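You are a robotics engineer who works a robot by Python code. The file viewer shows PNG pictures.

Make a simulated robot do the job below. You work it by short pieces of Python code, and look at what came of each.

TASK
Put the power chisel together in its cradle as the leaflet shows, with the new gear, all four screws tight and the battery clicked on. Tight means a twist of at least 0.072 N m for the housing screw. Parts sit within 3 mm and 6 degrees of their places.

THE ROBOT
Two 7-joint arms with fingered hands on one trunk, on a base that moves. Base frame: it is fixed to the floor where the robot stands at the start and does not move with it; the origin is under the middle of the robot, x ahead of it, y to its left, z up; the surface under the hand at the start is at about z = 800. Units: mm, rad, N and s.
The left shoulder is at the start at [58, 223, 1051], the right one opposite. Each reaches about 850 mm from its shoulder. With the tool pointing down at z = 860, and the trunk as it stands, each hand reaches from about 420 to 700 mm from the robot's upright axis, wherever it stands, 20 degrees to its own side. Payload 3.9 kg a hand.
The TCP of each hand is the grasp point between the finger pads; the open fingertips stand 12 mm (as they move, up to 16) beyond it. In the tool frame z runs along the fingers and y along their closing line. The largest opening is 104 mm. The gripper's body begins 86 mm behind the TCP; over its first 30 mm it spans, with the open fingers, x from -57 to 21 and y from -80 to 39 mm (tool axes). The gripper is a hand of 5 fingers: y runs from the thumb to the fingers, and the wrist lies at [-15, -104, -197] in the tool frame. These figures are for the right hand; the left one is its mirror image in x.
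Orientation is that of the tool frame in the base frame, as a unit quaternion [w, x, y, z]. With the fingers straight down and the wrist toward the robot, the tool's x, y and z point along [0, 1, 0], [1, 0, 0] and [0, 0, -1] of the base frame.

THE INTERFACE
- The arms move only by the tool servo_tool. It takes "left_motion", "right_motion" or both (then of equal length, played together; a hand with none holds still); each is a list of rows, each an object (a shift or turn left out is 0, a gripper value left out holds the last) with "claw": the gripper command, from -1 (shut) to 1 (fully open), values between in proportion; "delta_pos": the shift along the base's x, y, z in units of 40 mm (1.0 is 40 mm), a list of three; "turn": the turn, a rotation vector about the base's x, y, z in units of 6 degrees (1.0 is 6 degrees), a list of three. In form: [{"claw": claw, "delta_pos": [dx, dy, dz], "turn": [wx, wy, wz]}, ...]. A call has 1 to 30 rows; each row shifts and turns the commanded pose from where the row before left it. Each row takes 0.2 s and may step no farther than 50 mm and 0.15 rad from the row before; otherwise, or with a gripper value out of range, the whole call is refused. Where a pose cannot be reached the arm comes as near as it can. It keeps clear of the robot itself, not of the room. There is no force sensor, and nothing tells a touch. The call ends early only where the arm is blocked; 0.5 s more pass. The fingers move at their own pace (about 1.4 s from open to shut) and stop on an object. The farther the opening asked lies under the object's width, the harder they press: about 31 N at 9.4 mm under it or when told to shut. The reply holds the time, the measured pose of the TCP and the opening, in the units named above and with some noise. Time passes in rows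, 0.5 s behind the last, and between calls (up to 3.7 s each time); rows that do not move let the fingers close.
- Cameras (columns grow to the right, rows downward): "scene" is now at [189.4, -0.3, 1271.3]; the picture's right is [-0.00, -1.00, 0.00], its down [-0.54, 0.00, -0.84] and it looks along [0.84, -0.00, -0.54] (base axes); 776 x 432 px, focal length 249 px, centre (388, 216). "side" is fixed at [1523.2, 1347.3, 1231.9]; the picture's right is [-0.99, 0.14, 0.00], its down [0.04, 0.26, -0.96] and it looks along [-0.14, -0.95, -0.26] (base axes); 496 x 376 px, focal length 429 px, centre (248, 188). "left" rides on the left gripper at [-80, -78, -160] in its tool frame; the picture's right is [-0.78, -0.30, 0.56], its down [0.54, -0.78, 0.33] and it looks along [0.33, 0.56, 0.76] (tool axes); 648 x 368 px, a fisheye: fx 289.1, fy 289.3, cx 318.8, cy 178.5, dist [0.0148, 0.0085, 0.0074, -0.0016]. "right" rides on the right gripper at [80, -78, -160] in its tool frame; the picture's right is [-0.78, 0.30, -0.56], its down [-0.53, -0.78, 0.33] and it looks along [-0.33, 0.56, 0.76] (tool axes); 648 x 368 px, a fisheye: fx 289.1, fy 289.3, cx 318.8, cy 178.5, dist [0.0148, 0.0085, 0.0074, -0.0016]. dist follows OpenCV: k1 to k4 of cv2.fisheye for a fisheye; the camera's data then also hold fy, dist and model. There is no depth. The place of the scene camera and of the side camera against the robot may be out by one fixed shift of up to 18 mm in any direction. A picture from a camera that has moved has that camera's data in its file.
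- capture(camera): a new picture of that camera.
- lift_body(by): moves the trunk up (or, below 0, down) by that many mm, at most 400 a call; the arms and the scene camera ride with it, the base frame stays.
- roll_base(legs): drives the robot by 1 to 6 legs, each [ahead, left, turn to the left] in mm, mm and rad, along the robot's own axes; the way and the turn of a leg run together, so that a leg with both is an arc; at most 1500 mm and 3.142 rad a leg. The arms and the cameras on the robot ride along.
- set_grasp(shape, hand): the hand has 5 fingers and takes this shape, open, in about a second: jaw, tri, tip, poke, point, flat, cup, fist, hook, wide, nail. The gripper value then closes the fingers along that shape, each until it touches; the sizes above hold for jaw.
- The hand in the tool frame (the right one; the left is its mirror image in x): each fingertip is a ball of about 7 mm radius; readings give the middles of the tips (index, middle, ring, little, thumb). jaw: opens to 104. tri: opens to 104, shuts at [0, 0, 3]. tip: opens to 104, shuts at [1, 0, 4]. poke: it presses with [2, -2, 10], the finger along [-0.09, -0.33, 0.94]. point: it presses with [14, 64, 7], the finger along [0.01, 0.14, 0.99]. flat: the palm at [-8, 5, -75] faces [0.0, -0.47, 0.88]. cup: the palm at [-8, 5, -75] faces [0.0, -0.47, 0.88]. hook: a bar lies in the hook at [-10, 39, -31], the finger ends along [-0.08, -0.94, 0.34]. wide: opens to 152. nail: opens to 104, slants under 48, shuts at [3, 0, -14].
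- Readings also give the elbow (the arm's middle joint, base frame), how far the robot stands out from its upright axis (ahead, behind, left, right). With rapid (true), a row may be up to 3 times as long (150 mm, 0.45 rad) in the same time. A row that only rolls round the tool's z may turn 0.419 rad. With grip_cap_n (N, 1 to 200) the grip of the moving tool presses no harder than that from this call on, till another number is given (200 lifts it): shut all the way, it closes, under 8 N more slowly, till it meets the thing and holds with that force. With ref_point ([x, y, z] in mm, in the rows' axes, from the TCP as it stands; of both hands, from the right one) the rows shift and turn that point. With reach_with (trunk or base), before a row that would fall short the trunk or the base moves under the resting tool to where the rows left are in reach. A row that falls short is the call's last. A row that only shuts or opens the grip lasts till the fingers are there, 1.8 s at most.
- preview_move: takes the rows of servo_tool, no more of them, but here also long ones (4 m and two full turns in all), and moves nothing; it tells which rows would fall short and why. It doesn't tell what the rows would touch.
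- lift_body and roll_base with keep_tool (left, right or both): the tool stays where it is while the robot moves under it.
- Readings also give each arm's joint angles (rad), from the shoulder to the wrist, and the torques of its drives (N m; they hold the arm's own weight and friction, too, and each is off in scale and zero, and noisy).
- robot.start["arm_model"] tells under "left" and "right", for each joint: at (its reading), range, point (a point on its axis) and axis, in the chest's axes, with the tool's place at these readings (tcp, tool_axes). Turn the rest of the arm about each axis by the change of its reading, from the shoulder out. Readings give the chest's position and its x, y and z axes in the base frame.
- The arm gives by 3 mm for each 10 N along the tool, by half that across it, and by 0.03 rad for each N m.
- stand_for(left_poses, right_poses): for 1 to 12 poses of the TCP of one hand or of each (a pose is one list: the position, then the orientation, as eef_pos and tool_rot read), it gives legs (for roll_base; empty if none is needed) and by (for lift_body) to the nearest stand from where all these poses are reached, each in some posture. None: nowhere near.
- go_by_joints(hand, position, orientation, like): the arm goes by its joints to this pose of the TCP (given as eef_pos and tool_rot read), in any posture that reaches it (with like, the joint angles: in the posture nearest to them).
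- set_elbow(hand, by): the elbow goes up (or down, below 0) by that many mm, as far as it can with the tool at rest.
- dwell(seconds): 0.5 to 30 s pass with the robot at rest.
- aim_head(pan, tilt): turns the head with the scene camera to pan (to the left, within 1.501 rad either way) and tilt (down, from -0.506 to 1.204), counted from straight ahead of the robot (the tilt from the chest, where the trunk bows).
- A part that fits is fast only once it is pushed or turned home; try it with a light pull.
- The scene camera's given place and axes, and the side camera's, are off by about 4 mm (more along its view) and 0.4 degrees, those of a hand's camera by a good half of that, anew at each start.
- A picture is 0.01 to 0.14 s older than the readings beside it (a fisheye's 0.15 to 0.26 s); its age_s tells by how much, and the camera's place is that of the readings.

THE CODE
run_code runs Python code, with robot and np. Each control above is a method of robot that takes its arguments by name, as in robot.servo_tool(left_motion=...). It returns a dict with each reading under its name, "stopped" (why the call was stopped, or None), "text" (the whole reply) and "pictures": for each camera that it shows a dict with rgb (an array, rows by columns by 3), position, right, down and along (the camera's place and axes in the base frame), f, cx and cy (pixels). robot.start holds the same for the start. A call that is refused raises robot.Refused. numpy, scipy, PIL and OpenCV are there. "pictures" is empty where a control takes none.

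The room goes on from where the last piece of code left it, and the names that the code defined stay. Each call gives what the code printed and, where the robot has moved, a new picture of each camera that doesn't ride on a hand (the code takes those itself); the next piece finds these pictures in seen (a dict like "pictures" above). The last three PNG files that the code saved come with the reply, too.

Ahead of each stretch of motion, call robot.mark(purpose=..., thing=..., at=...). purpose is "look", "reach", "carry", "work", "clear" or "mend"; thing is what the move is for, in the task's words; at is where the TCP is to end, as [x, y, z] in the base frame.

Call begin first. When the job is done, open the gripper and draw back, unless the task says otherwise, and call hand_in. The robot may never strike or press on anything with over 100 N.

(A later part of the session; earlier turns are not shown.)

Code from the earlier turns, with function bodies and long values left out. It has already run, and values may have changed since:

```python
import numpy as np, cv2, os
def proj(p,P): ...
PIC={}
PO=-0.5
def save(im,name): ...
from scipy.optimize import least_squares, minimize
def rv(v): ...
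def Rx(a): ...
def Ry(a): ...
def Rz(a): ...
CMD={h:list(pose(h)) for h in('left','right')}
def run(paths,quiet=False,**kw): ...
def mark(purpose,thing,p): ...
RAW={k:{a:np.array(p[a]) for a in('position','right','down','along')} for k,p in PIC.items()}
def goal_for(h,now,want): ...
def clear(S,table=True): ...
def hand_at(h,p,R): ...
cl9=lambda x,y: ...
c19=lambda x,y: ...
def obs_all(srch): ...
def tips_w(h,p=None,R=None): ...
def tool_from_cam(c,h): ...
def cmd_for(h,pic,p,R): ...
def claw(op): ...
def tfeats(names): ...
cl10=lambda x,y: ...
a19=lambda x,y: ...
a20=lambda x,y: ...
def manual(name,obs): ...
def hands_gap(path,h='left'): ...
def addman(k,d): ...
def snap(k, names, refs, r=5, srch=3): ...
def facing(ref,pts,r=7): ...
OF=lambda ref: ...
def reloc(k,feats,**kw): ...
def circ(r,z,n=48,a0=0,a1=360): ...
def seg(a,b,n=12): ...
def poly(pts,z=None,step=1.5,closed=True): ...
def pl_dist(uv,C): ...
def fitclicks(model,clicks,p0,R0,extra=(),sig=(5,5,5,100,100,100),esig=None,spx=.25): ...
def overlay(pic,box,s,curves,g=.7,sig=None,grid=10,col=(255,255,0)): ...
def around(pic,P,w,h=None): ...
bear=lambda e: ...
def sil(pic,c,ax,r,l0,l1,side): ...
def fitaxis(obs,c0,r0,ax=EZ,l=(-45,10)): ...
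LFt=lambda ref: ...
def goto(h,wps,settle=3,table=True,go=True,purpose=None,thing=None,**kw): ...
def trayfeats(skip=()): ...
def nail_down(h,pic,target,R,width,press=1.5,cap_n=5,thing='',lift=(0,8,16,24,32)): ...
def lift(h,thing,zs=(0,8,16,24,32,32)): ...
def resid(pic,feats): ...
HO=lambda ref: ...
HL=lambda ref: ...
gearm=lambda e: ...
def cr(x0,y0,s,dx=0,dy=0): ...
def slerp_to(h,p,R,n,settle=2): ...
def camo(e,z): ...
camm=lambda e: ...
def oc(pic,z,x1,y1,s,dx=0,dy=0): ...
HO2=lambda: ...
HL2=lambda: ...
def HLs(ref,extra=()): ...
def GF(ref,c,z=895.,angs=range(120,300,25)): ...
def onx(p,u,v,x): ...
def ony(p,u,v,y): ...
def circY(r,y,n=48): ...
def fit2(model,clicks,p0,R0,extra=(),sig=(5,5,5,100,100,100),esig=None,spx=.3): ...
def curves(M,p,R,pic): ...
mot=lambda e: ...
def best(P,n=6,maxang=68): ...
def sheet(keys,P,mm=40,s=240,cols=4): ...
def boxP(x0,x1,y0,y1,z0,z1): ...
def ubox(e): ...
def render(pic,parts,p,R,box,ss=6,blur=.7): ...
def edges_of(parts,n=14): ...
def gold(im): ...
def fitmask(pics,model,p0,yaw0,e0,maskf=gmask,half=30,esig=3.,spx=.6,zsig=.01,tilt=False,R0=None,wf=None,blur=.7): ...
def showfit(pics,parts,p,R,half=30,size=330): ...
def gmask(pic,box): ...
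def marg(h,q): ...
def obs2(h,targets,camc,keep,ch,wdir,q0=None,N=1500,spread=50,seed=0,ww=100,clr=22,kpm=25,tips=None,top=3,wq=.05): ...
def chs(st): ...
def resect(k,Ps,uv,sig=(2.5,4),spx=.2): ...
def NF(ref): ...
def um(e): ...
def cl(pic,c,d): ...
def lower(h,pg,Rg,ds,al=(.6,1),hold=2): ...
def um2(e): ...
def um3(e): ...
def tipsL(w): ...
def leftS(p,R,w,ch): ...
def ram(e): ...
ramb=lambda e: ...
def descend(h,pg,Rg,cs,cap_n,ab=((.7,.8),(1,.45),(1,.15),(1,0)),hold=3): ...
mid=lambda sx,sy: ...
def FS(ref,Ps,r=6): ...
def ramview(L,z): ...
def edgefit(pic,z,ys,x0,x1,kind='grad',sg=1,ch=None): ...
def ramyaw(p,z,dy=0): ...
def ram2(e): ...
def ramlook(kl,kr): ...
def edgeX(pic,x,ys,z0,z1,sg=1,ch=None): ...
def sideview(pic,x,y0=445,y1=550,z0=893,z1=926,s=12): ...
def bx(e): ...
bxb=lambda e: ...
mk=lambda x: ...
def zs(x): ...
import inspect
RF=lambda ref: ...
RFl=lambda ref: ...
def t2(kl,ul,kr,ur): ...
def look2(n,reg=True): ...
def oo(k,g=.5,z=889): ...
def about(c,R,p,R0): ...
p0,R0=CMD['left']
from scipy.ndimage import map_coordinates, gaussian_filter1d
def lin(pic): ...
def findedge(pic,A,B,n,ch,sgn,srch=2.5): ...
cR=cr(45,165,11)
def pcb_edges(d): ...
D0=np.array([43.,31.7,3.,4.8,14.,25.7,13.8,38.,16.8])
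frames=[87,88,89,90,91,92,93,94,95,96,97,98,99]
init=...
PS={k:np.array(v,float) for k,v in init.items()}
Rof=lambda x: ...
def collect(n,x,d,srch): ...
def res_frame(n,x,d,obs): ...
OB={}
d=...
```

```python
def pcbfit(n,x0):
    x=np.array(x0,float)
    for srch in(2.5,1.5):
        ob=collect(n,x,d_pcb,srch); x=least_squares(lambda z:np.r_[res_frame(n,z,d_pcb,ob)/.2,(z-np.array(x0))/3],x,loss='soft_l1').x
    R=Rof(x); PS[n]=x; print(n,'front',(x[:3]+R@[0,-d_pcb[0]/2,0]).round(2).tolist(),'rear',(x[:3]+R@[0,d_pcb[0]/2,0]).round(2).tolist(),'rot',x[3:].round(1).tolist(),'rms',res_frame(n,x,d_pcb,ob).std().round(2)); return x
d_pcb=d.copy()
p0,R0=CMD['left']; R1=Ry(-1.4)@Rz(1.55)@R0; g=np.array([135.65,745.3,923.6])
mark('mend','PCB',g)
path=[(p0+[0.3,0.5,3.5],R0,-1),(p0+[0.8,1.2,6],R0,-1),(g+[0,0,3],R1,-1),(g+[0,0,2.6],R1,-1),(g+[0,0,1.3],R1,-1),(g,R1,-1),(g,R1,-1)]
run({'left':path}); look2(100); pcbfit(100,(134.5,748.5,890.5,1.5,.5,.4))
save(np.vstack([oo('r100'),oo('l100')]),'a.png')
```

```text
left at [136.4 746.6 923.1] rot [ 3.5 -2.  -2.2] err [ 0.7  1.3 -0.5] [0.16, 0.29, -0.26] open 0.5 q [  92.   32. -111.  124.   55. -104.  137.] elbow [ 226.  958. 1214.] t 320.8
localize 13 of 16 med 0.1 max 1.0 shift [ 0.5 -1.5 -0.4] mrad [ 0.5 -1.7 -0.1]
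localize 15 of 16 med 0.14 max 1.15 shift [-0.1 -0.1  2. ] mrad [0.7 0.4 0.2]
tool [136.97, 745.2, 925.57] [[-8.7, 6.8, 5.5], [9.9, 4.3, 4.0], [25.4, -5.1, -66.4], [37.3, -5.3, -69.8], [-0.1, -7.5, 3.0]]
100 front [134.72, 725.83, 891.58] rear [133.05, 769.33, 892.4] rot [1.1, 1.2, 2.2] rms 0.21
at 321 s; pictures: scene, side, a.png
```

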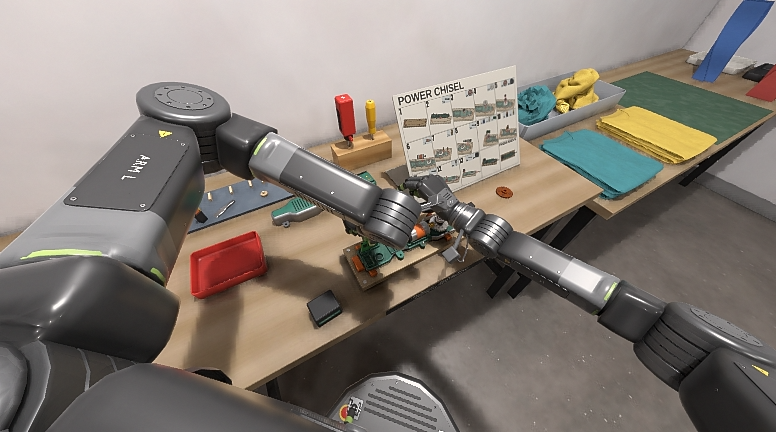

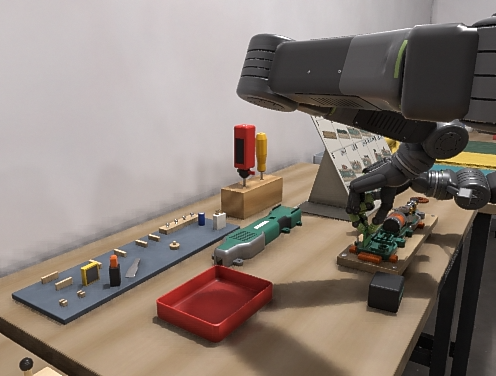

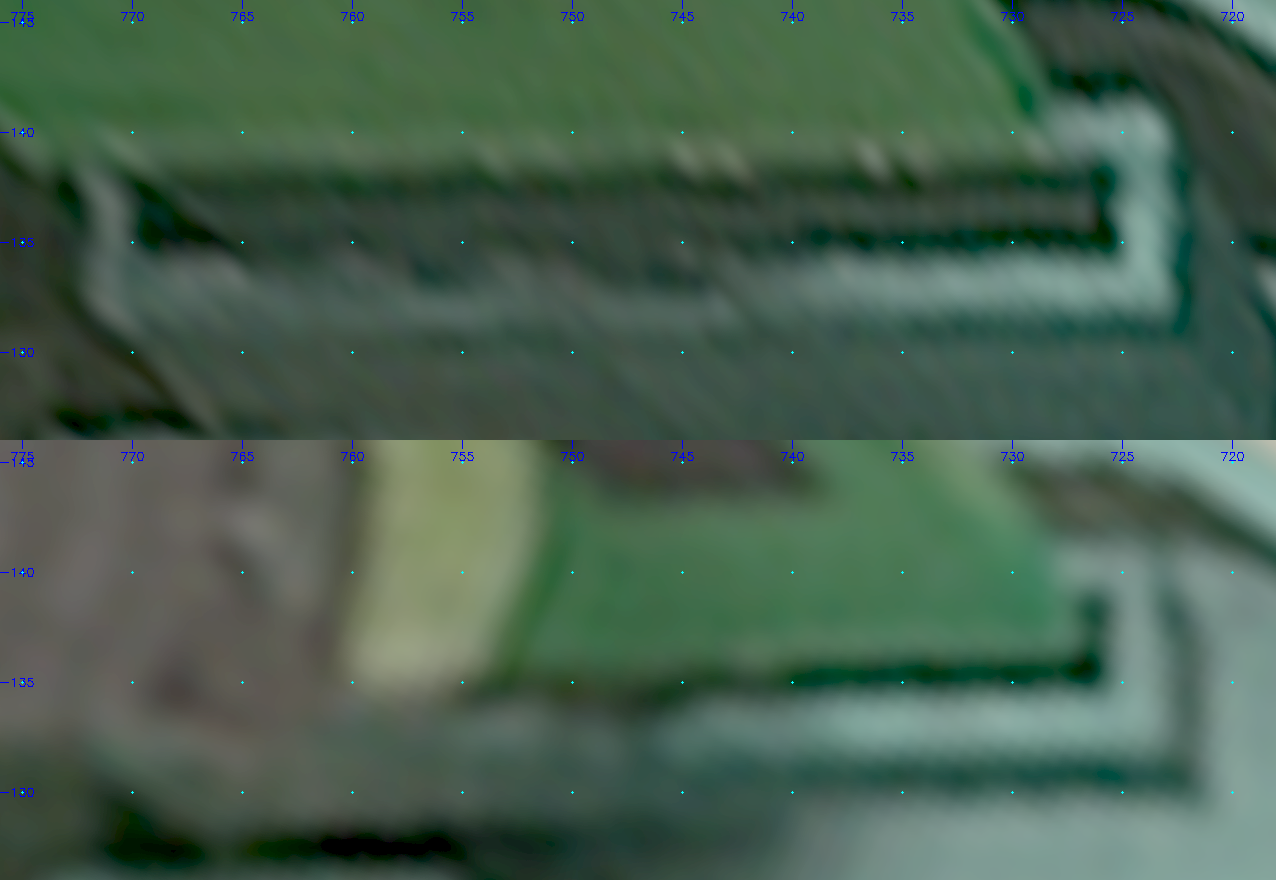

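```python
p0,R0=CMD['left']; fc=np.array([136.5,725.8,891.6])
p1,R1=about(fc,Rx(1.5)@Rz(-1.3),p0,R0); p1=p1+[-.1,.5,0]
mark('carry','PCB',p1-[0,0,11])
path=[(p1,R1,-1),(p1+[0,0,-1.3],R1,-1),(p1+[0,0,-2.6],R1,-1),(p1+[0,0,-3.8],R1,-1),(p1+[0,0,-4.8],R1,-1),(p1+[0,0,-4.8],R1,-1)]
run({'left':path}); look2(101); pcbfit(101,(134.4,748.2,888.3,2.5,1,.8))
save(np.vstack([oo('r101'),oo('l101')]),'a.png')
```

```text
left at [137.9 745.1 922.6] rot [ 4.9 -2.3 -3. ] err [1.9 0.2 3.3] [0.08, 0.02, 0.23] open 0.5 q [  92.   31. -111.  123.   55. -104.  135.] elbow [ 227.  953. 1213.] t 322.1
localize 13 of 16 med 0.1 max 1.18 shift [ 0.5 -1.4 -0.3] mrad [ 0.6 -1.5  0.1]
localize 15 of 16 med 0.28 max 1.58 shift [ 0.2 -0.8  0.7] mrad [-0.4  1.2 -0.4]
tool [138.26, 745.02, 922.53] [[-8.4, 6.0, 3.1], [9.9, 4.3, 4.0], [25.4, -5.1, -66.4], [37.3, -5.3, -69.8], [-0.1, -7.5, 3.0]]
101 front [135.93, 725.53, 889.08] rear [135.56, 769.08, 889.33] rot [0.3, 0.0, 0.5] rms 0.27
at 322 s; pictures: scene, side, a.png
```

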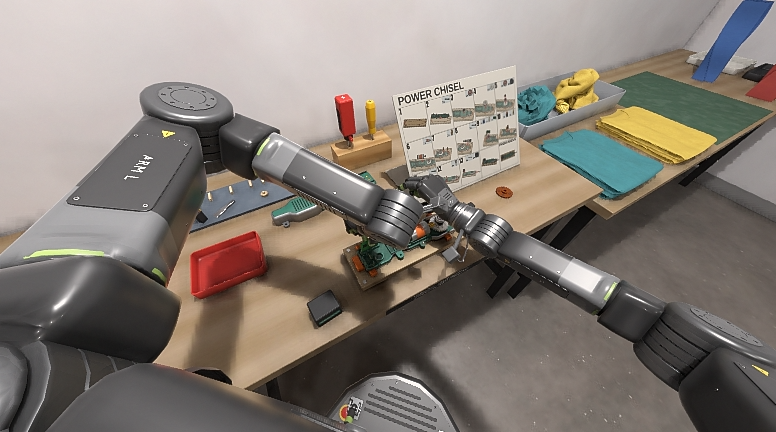

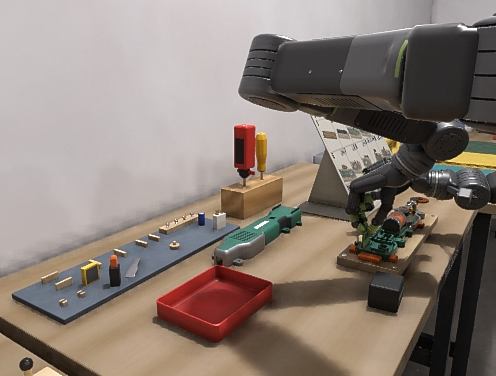

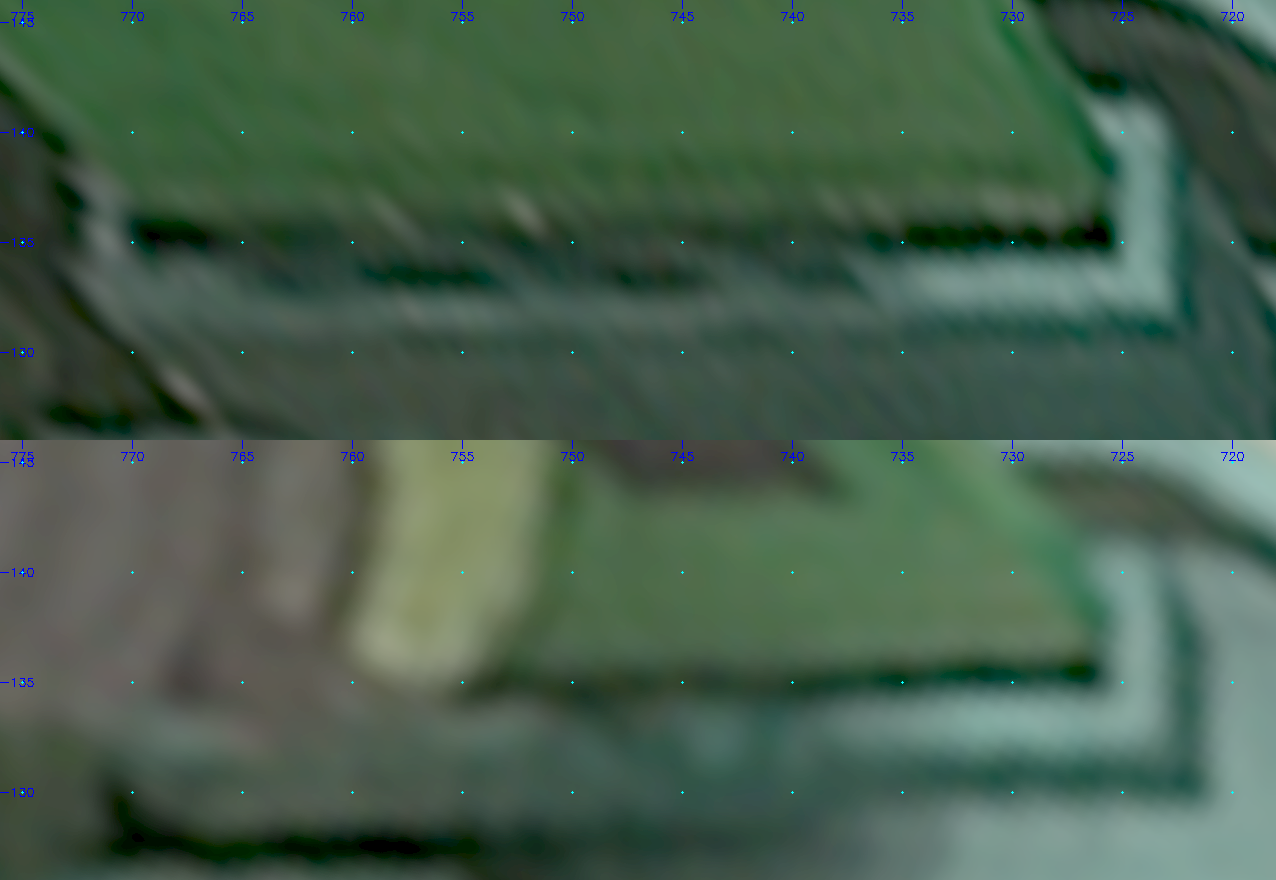

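```python
p0,R0=CMD['left']
run({'left':[(p0+[d,0,0],R0,-1) for d in(-.4,-.8,-1.1,-1.4,-1.6,-1.6)]}); look2(102); pcbfit(102,(134.6,747.3,888.5,.5,-.5,.5))
save(np.vstack([oo('r102'),oo('l102')]),'a.png')
```

```text
left at [133.9 746.6 922.8] rot [ 4.9 -2.4 -3. ] err [-0.5  1.6  3.5] [0.13, -0.13, 0.22] open 0.6 q [  92.   31. -111.  123.   55. -104.  135.] elbow [ 225.  952. 1212.] t 323.4
localize 13 of 16 med 0.11 max 1.21 shift [ 0.5 -1.5 -0.5] mrad [ 0.6 -1.7  0.3]
localize 15 of 16 med 0.23 max 1.59 shift [-0.2 -0.1  0.5] mrad [-0.2  1.5 -0.6]
tool [136.4, 745.01, 922.09] [[-8.4, 6.0, 3.1], [9.9, 4.3, 4.0], [25.4, -5.1, -66.4], [37.3, -5.3, -69.8], [-0.1, -7.5, 3.0]]
102 front [135.92, 725.59, 888.86] rear [135.51, 769.13, 888.87] rot [0.0, -3.3, 0.5] rms 0.32
at 323 s; pictures: scene, side, a.png
```

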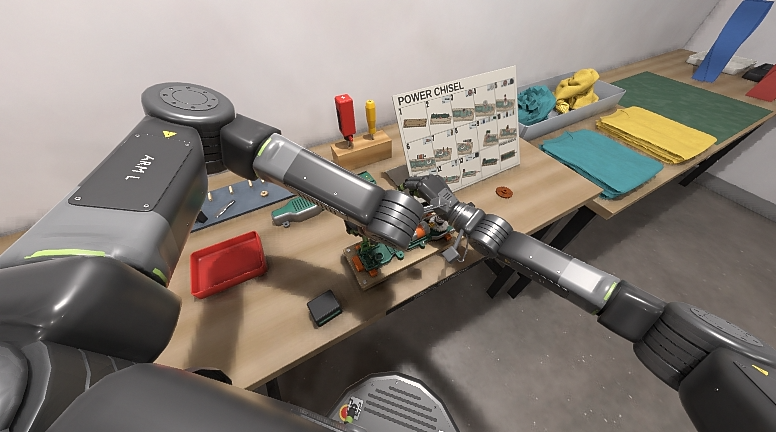

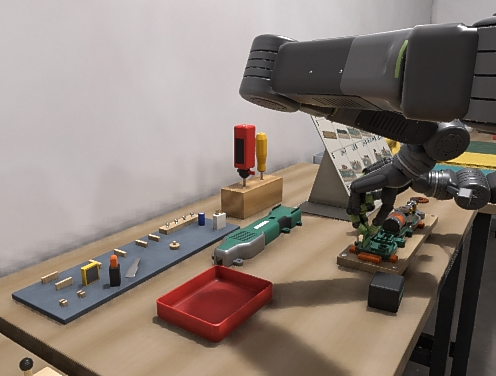

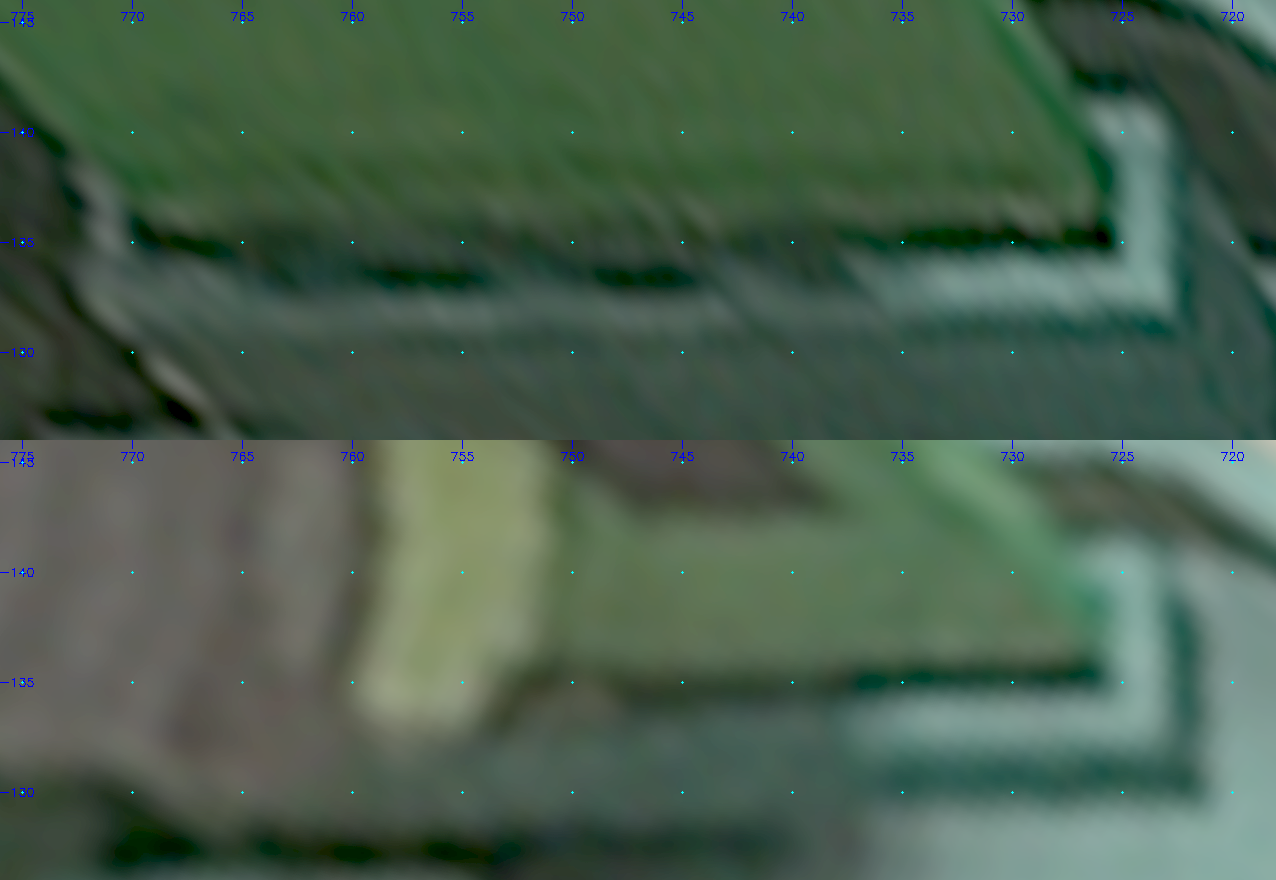

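```python
p0,R0=CMD['left']
run({'left':[(p0+[d,0,z],R0,-1) for d,z in((.3,.8),(.6,1.4),(.8,1.9),(.8,1.9))]}); look2(103); pcbfit(103,(135.,747.3,888.9,.3,-2,.5))
save(np.vstack([oo('r103'),oo('l103')]),'a.png')
```

```text
left at [134.4 746.5 923.2] rot [ 4.9 -2.3 -3. ] err [-0.8  1.5  2. ] [0.08, 0.02, 0.23] open 0.5 q [  92.   31. -111.  123.   55. -104.  135.] elbow [ 227.  951. 1214.] t 324.3
localize 13 of 16 med 0.11 max 1.04 shift [ 0.5 -1.6 -0.4] mrad [ 0.9 -1.1  0.3]
localize 15 of 16 med 0.29 max 1.58 shift [ 0.2 -0.8  0.4] mrad [-0.3  1.2  0.3]
tool [136.51, 744.89, 922.6] [[-8.5, 7.7, 3.3], [9.9, 4.3, 4.0], [25.4, -5.1, -66.4], [37.3, -5.3, -69.8], [-0.1, -7.5, 3.0]]
103 front [135.61, 725.39, 889.05] rear [135.24, 768.94, 888.92] rot [-0.2, -2.2, 0.5] rms 0.3
at 324 s; pictures: scene, side, a.png
```

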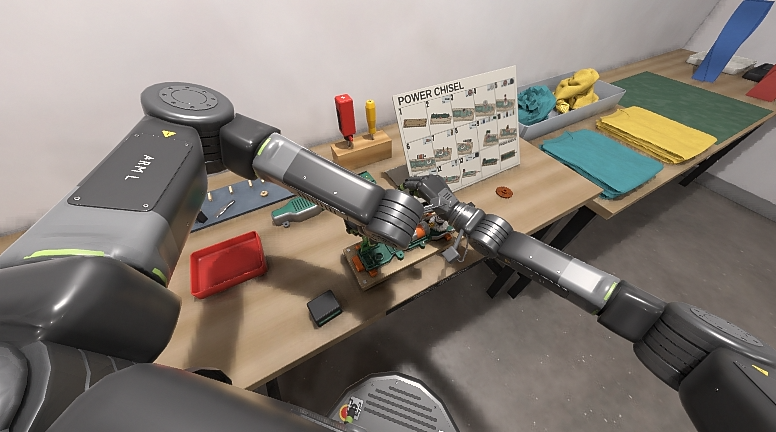

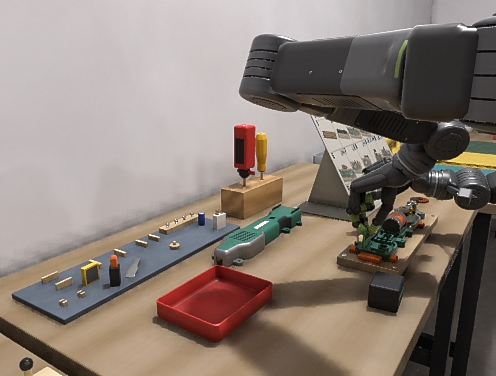

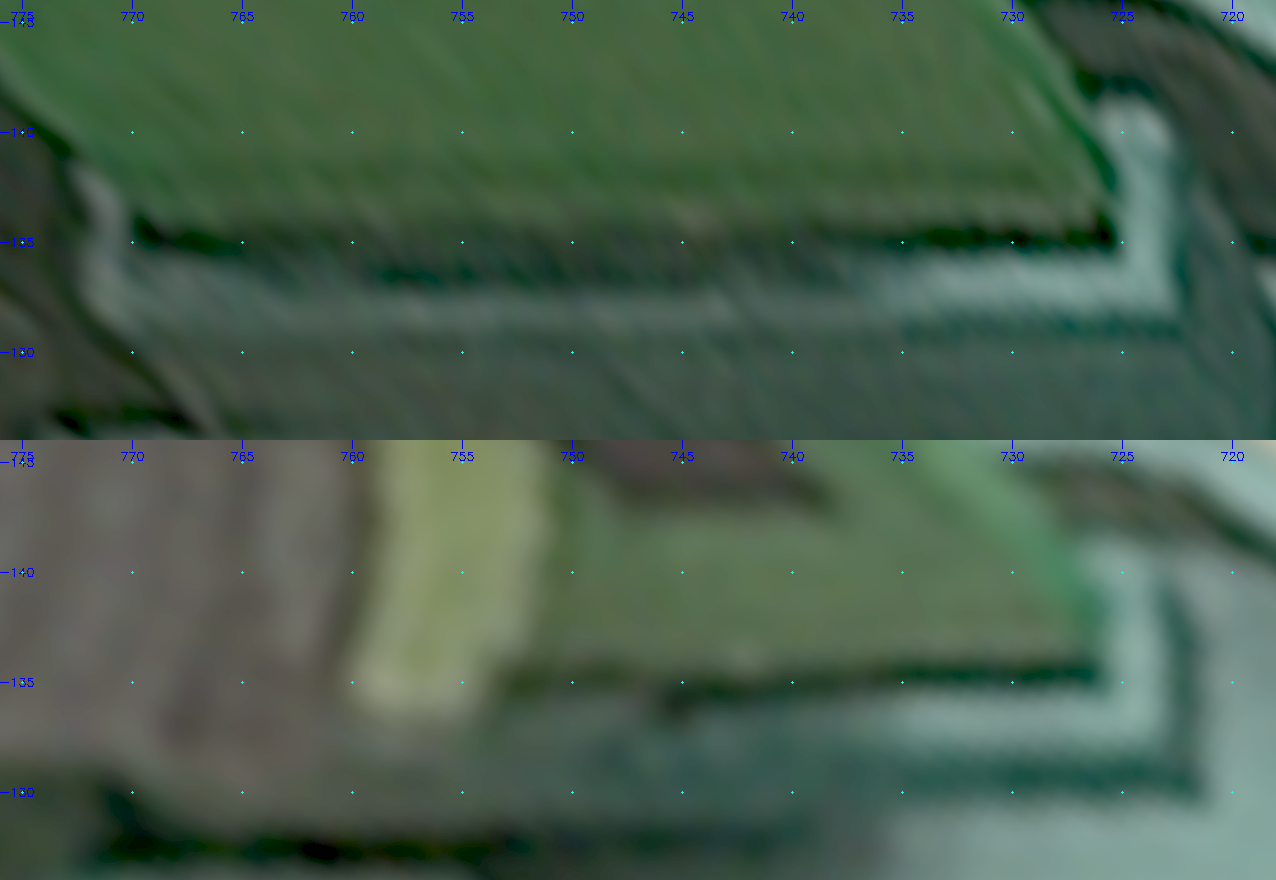

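```python
p0,R0=CMD['left']
run({'left':[(p0+[d,0,z],R0,-1) for d,z in((-.3,.4),(-.6,.7),(-.9,.8),(-.9,.8))]}); look2(104); pcbfit(104,(135.,747.3,888.9,.3,-2,.5))
save(np.vstack([oo('r104'),oo('l104')]),'a.png')
```

```text
left at [134.2 746.5 923.2] rot [ 4.9 -2.3 -3. ] err [-0.   1.6  1.2] [0.08, 0.02, 0.23] open 0.6 q [  92.   31. -111.  123.   55. -104.  135.] elbow [ 227.  951. 1214.] t 325.2
localize 13 of 16 med 0.1 max 1.09 shift [ 0.5 -1.6 -0.3] mrad [ 0.6 -1.3  0.1]
localize 15 of 16 med 0.32 max 1.51 shift [ 0.3 -0.7  0.7] mrad [-0.2  1.1  0. ]
tool [136.46, 744.93, 922.81] [[-7.3, 5.5, 2.8], [8.8, 5.1, 3.5], [25.4, -5.1, -66.4], [37.3, -5.3, -69.8], [1.4, -7.5, 2.7]]
104 front [135.24, 725.56, 889.04] rear [134.72, 769.1, 889.3] rot [0.3, -1.7, 0.7] rms 0.24
at 325 s; pictures: scene, side, a.png
```

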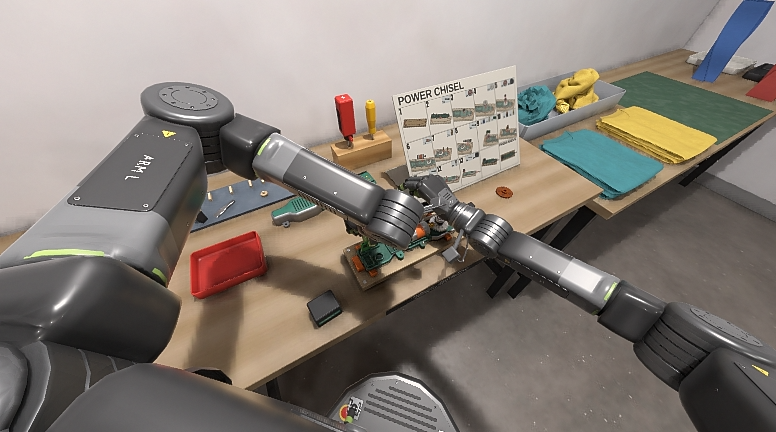

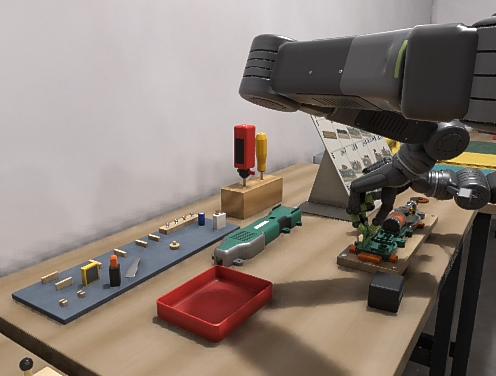

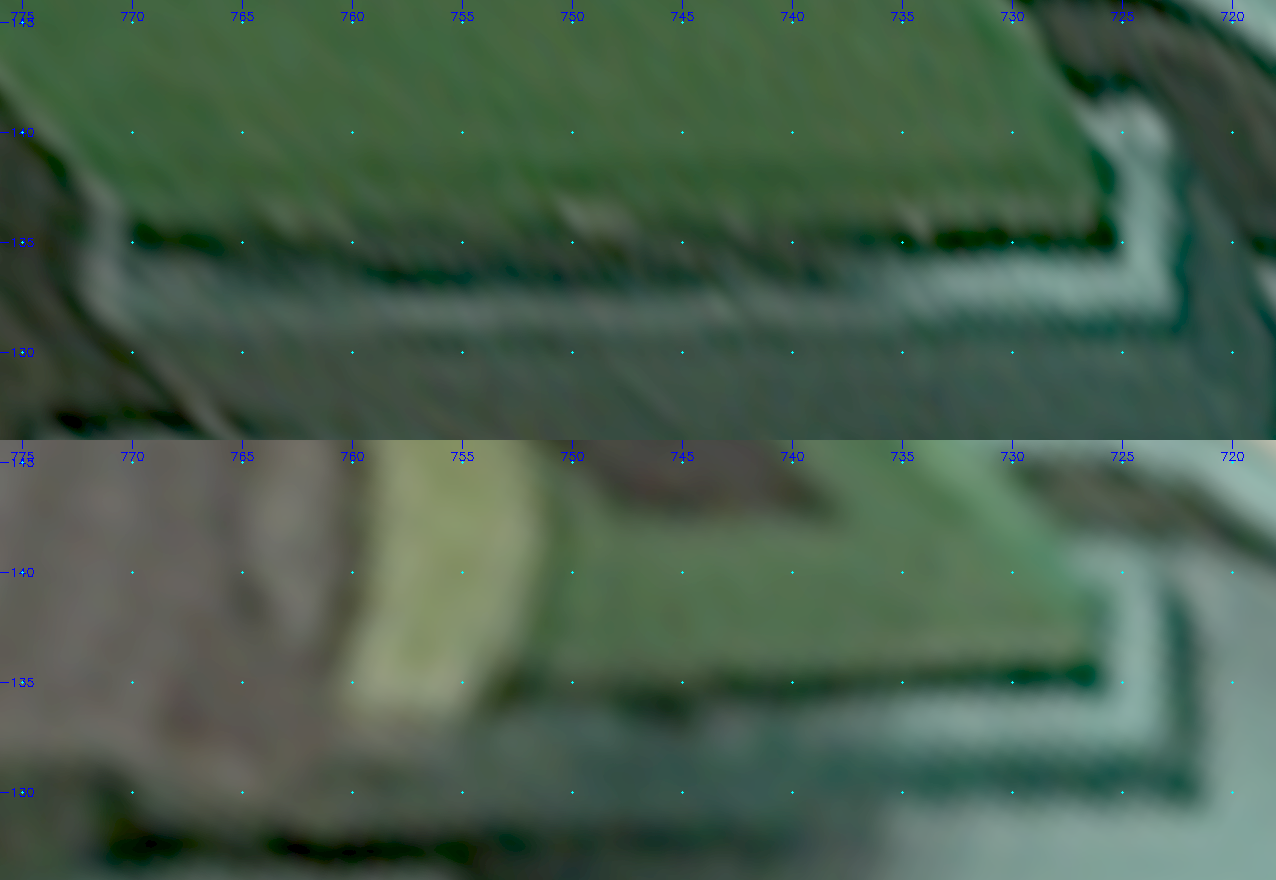

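```python
p0,R0=CMD['left']
run({'left':[(p0+[d,0,z],R0,-1) for d,z in((-.4,0),(-.8,0),(-1.0,0),(-1.0,0))]}); look2(105); pcbfit(105,(134.6,747.3,888.9,.3,-2,.5))
save(np.vstack([oo('r105'),oo('l105')]),'a.png')
```

```text
left at [134.7 746.4 922.3] rot [ 5.  -2.3 -3. ] err [1.4 1.5 0.3] [0.18, -0.03, 0.23] open 0.6 q [  92.   31. -111.  123.   55. -104.  136.] elbow [ 227.  953. 1214.] t 326.1
localize 13 of 16 med 0.08 max 1.05 shift [ 0.6 -1.5 -0.5] mrad [ 0.8 -1.2 -0.2]
localize 15 of 16 med 0.33 max 1.75 shift [-0.1 -0.8  1. ] mrad [-0.2  1.4 -1. ]
tool [135.81, 745.64, 922.37] [[-7.4, 7.5, 3.1], [8.8, 5.1, 3.5], [25.4, -5.1, -66.4], [37.3, -5.3, -69.8], [1.4, -7.5, 2.7]]
105 front [134.25, 727.47, 887.97] rear [133.84, 770.96, 890.04] rot [2.7, -1.4, 0.5] rms 0.27
at 326 s; pictures: scene, side, a.png
```

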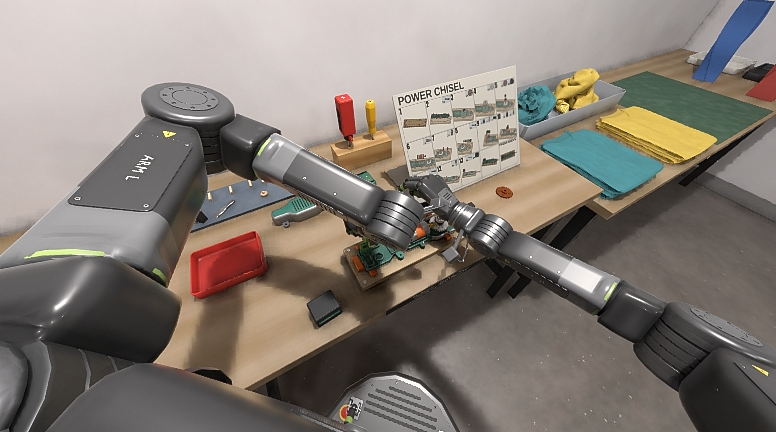

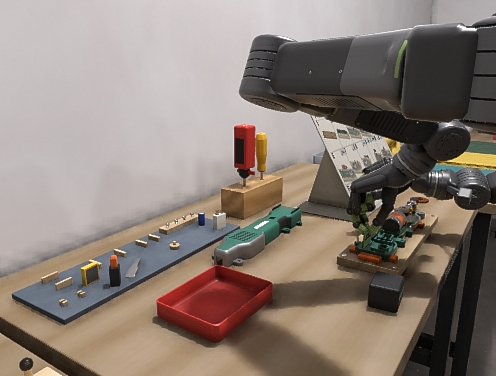

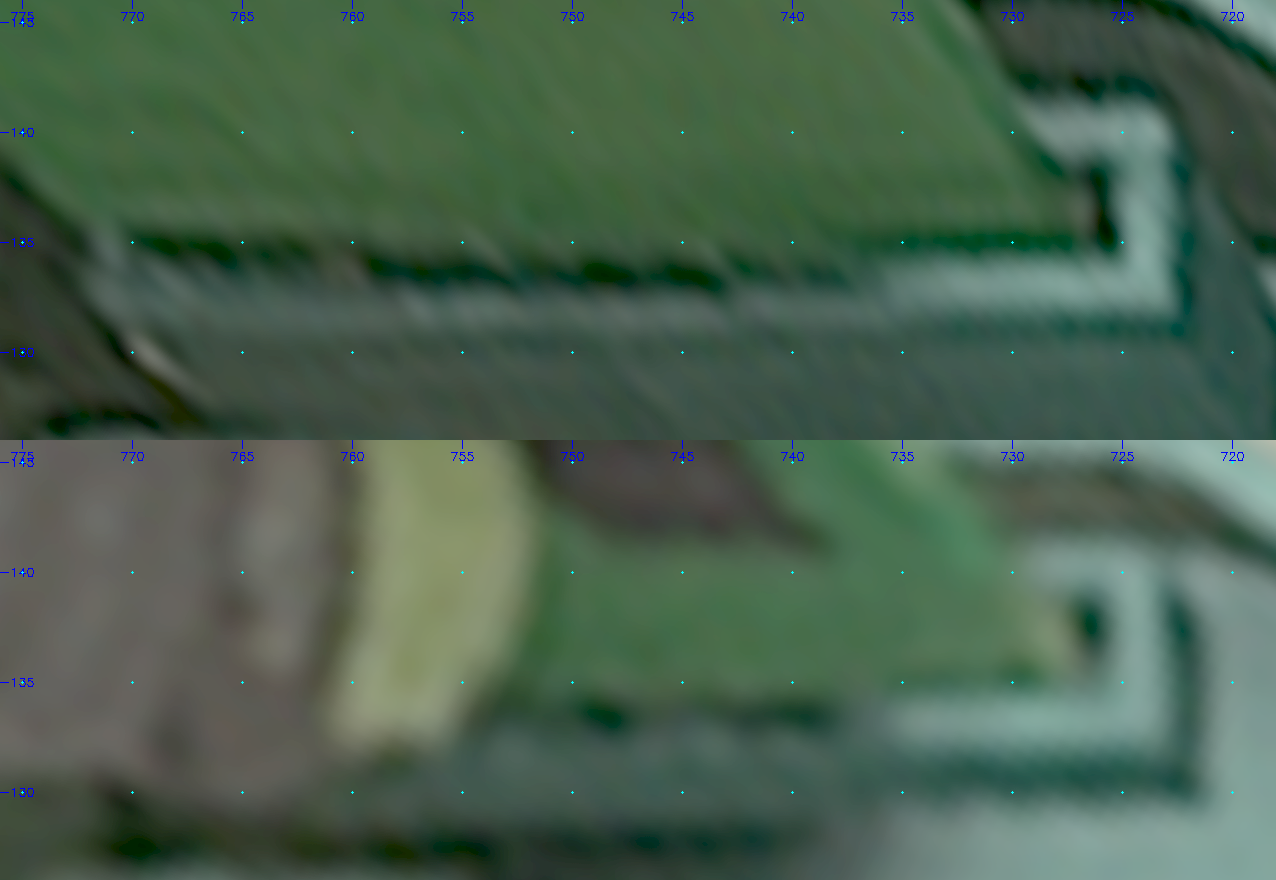

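```python
p0,R0=CMD['left']
Ra=Rx(-1.2)@R0; Rb=Ry(.6)@Rx(-2.5)@R0
path=[(p0+[0,-1.2,-.3],R0,-1),(p0+[0,-2.3,-.6],R0,-1),(p0+[0,-2.9,-1.2],R0,-1),(p0+[0.2,-2.9,-2.5],R0,-1),(p0+[.4,-2.6,-4],R0,-1),(p0+[.7,-1.9,-5.5],Ra,-1),(p0+[1.,-1.,-7],Rb,-1),(p0+[1.,-1.,-7],Rb,-1)]
run({'left':path}); look2(106); pcbfit(106,(134.4,747.3,883.5,.3,-.5,.5))
save(np.hstack([overlay(PIC['l106'],(320,200,400,280),8,[]),overlay(PIC['r106'],(35,190,125,280),8,[],g=.55)[:640]]),'b.png')
```

```text
left at [134.8 744.6 914.1] rot [ 2.5 -1.7 -3.2] err [ 0.5  0.6 -0.9] [0.21, 0.06, -0.0] open 0.3 q [  91.   32. -112.  124.   52. -103.  137.] elbow [ 229.  959. 1208.] t 327.9
localize 13 of 16 med 0.11 max 0.87 shift [ 0.6 -1.5 -0.6] mrad [ 0.8 -1.8 -0.1]
localize 15 of 16 med 0.21 max 2.02 shift [-0.6 -2.1  1.7] mrad [-0.3  0.8  1.8]
tool [134.65, 744.24, 916.15] [[-8.5, 7.1, 4.3], [8.2, 5.1, 4.4], [25.4, -5.1, -66.4], [37.3, -5.3, -69.8], [1.4, -7.5, 2.7]]
106 front [134.4, 725.2, 881.95] rear [134.05, 768.74, 882.93] rot [1.3, -3.1, 0.4] rms 0.45
at 328 s; pictures: scene, side, b.png
```

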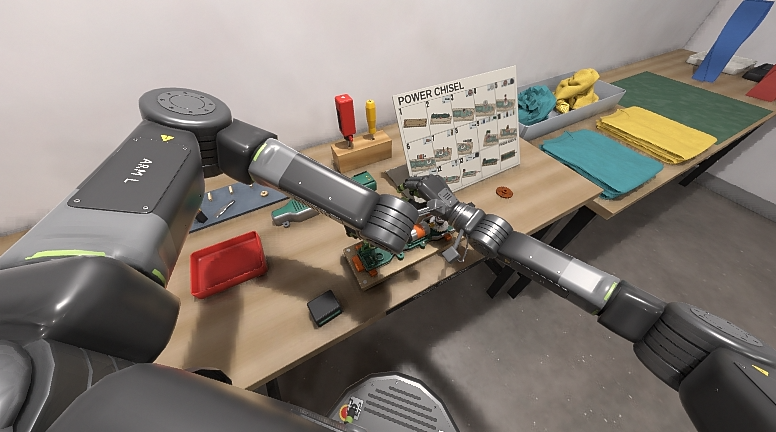

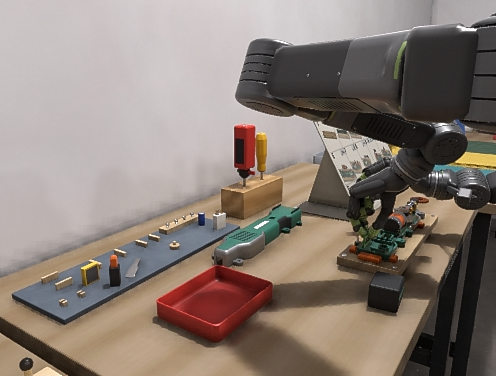

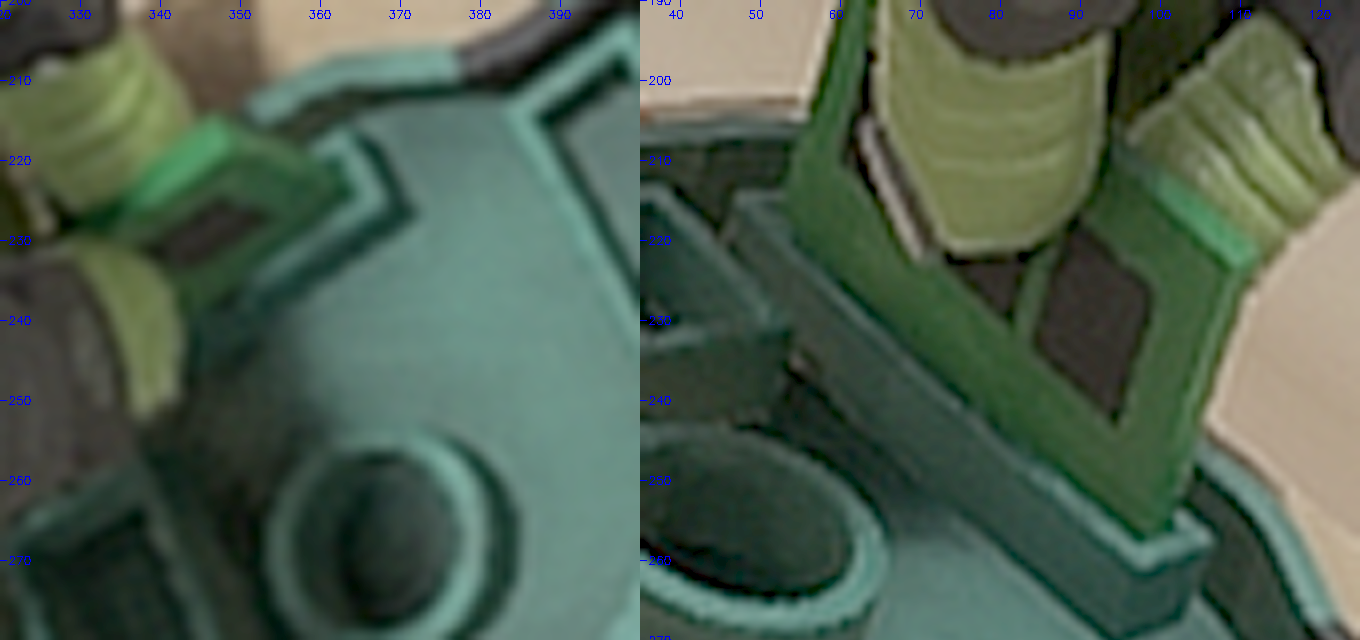

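```python
p0,R0=CMD['left']; Rb=Rx(-1)@R0
mark('work','PCB',p0+[2.2,.8,-4])
run({'left':[(p0+[1,.4,-1.3],Rb,-1),(p0+[1.8,.8,-2.6],Rb,-1),(p0+[2.2,.8,-4],Rb,-1),(p0+[2.2,.8,-4],Rb,-1)]}); look2(107); pcbfit(107,(134.4,747.2,881.3,.3,-.5,.5))
save(np.hstack([overlay(PIC['l107'],(320,200,400,280),8,[]),overlay(PIC['r107'],(35,190,125,280),8,[],g=.55)[:640]]),'b.png')
```

```text
left at [136.  745.7 913.7] rot [ 1.5 -1.5 -3.1] err [-0.4  1.   2.7] [0.18, 0.29, 0.13] open 0.3 q [  90.   33. -112.  125.   51. -102.  137.] elbow [ 227.  963. 1208.] t 329.0
localize 14 of 16 med 0.12 max 0.91 shift [ 0.7 -1.4 -0.8] mrad [ 1.2 -1.8 -1. ]
localize 15 of 16 med 0.21 max 1.33 shift [-0.8 -0.8  0. ] mrad [-0.5  1.7  1.2]
tool [136.9, 744.68, 914.45] [[-7.4, 5.7, 2.9], [9.1, 5.1, 4.0], [25.4, -5.1, -66.4], [37.3, -5.3, -69.8], [1.4, -7.5, 2.7]]
107 front [134.69, 725.29, 880.98] rear [134.55, 768.84, 881.19] rot [0.3, 0.2, 0.2] rms 0.3
at 329 s; pictures: scene, side, b.png
```

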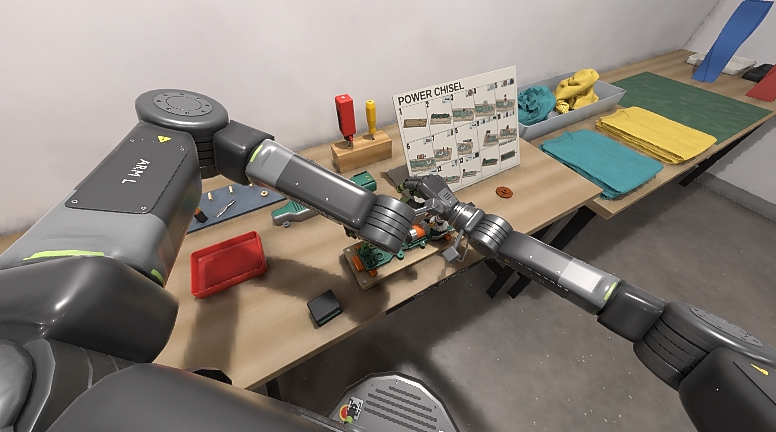

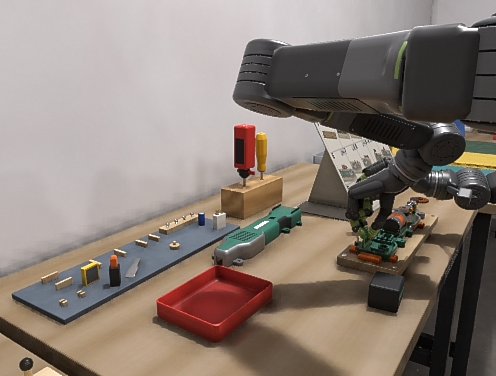

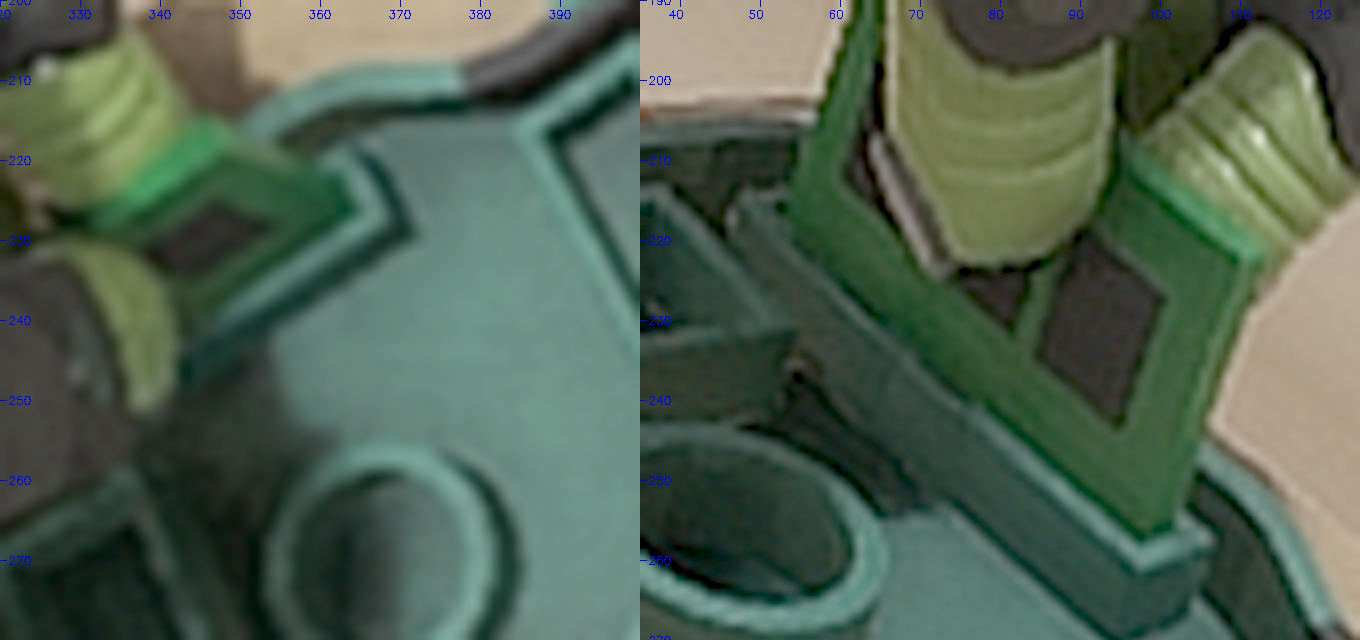

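```python
print(list(PIC.keys()))
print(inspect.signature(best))
ks=best(np.array([462.4,796,890.]))
print(ks[:12])
save(sheet(ks[:8],[462.4,796,888.],mm=35,s=300),'a.png')
import os; print(sorted(os.listdir('.')))
```

```text
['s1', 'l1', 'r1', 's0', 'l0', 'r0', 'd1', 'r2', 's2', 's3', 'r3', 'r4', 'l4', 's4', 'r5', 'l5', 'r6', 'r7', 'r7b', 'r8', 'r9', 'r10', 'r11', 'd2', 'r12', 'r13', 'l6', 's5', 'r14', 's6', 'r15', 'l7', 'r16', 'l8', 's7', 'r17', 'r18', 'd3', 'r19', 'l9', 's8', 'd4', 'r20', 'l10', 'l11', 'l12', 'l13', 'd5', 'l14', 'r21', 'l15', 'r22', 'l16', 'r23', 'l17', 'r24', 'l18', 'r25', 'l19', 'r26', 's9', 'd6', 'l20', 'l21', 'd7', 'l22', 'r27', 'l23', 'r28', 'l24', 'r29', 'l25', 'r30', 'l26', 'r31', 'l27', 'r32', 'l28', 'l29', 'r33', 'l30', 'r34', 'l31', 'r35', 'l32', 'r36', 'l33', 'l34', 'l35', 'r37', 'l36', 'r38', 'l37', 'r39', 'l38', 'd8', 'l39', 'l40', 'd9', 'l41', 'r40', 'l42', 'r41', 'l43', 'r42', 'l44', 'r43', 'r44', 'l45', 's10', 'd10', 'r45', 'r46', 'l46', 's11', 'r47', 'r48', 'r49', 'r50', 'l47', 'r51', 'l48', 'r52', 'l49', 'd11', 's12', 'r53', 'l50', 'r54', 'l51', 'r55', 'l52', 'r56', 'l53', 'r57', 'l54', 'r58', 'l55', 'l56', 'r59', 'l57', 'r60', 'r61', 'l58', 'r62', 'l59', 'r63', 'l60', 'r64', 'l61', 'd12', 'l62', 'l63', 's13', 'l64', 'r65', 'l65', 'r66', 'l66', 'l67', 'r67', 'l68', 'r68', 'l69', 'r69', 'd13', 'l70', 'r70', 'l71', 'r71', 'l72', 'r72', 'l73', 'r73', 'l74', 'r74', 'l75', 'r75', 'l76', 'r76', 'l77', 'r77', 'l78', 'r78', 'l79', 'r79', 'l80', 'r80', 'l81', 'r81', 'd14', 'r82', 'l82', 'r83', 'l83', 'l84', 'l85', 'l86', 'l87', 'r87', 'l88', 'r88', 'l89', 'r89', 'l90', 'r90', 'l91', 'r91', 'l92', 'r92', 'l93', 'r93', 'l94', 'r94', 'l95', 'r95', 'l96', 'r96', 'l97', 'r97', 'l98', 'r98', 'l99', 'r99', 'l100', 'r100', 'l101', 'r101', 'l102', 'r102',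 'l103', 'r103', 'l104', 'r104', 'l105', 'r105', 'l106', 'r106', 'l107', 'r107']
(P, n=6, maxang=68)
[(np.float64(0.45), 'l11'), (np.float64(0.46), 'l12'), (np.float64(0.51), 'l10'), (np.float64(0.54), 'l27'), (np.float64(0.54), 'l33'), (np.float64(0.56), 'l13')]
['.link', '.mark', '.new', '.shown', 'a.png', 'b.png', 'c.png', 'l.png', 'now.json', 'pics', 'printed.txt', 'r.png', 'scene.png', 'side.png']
at 329 s; pictures: a.png
```

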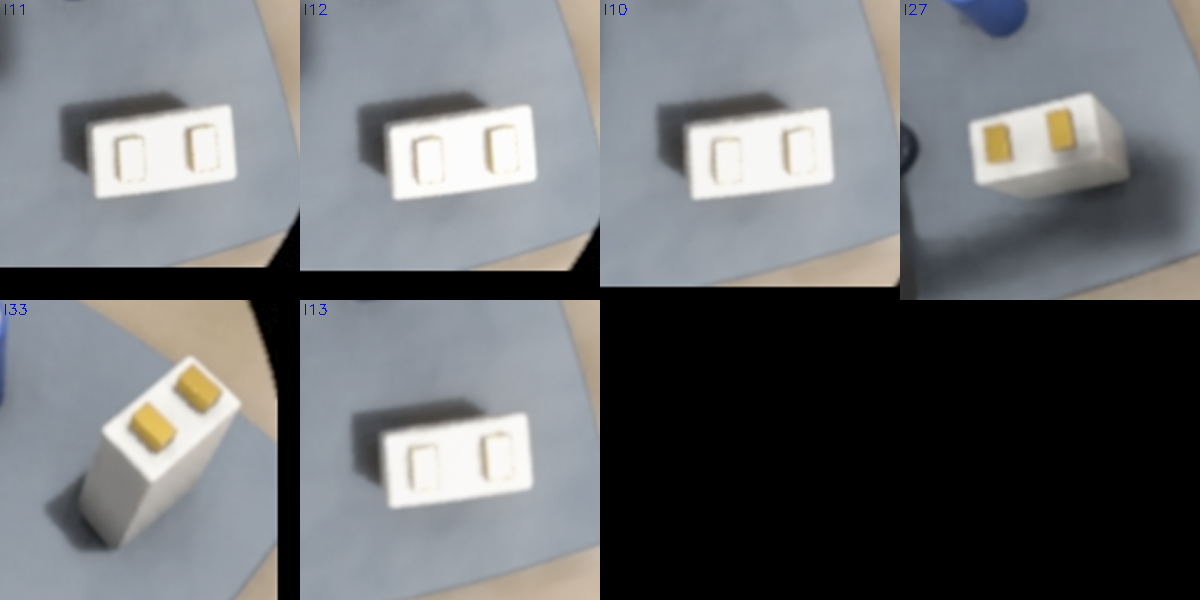

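```python
Pt=np.array([462.4,796,888.]); ims=[]
for k in('l11','l27','l33'):
    b=around(PIC[k],Pt,40); print(k,b,PIC[k]['position'],k in RAW); ims.append(overlay(PIC[k],b,6,[],g=1.2)[:470])
save(np.hstack(ims),'a.png')
```

```text
l11 (499, 266, 579, 346) [ 474.9  812.2 1019.8] True
l27 (369, 195, 449, 275) [ 423.6  761.7 1036.4] False
l33 (552, 81, 632, 161) [ 439.9  881.5 1020.1] True
at 329 s; pictures: a.png
```

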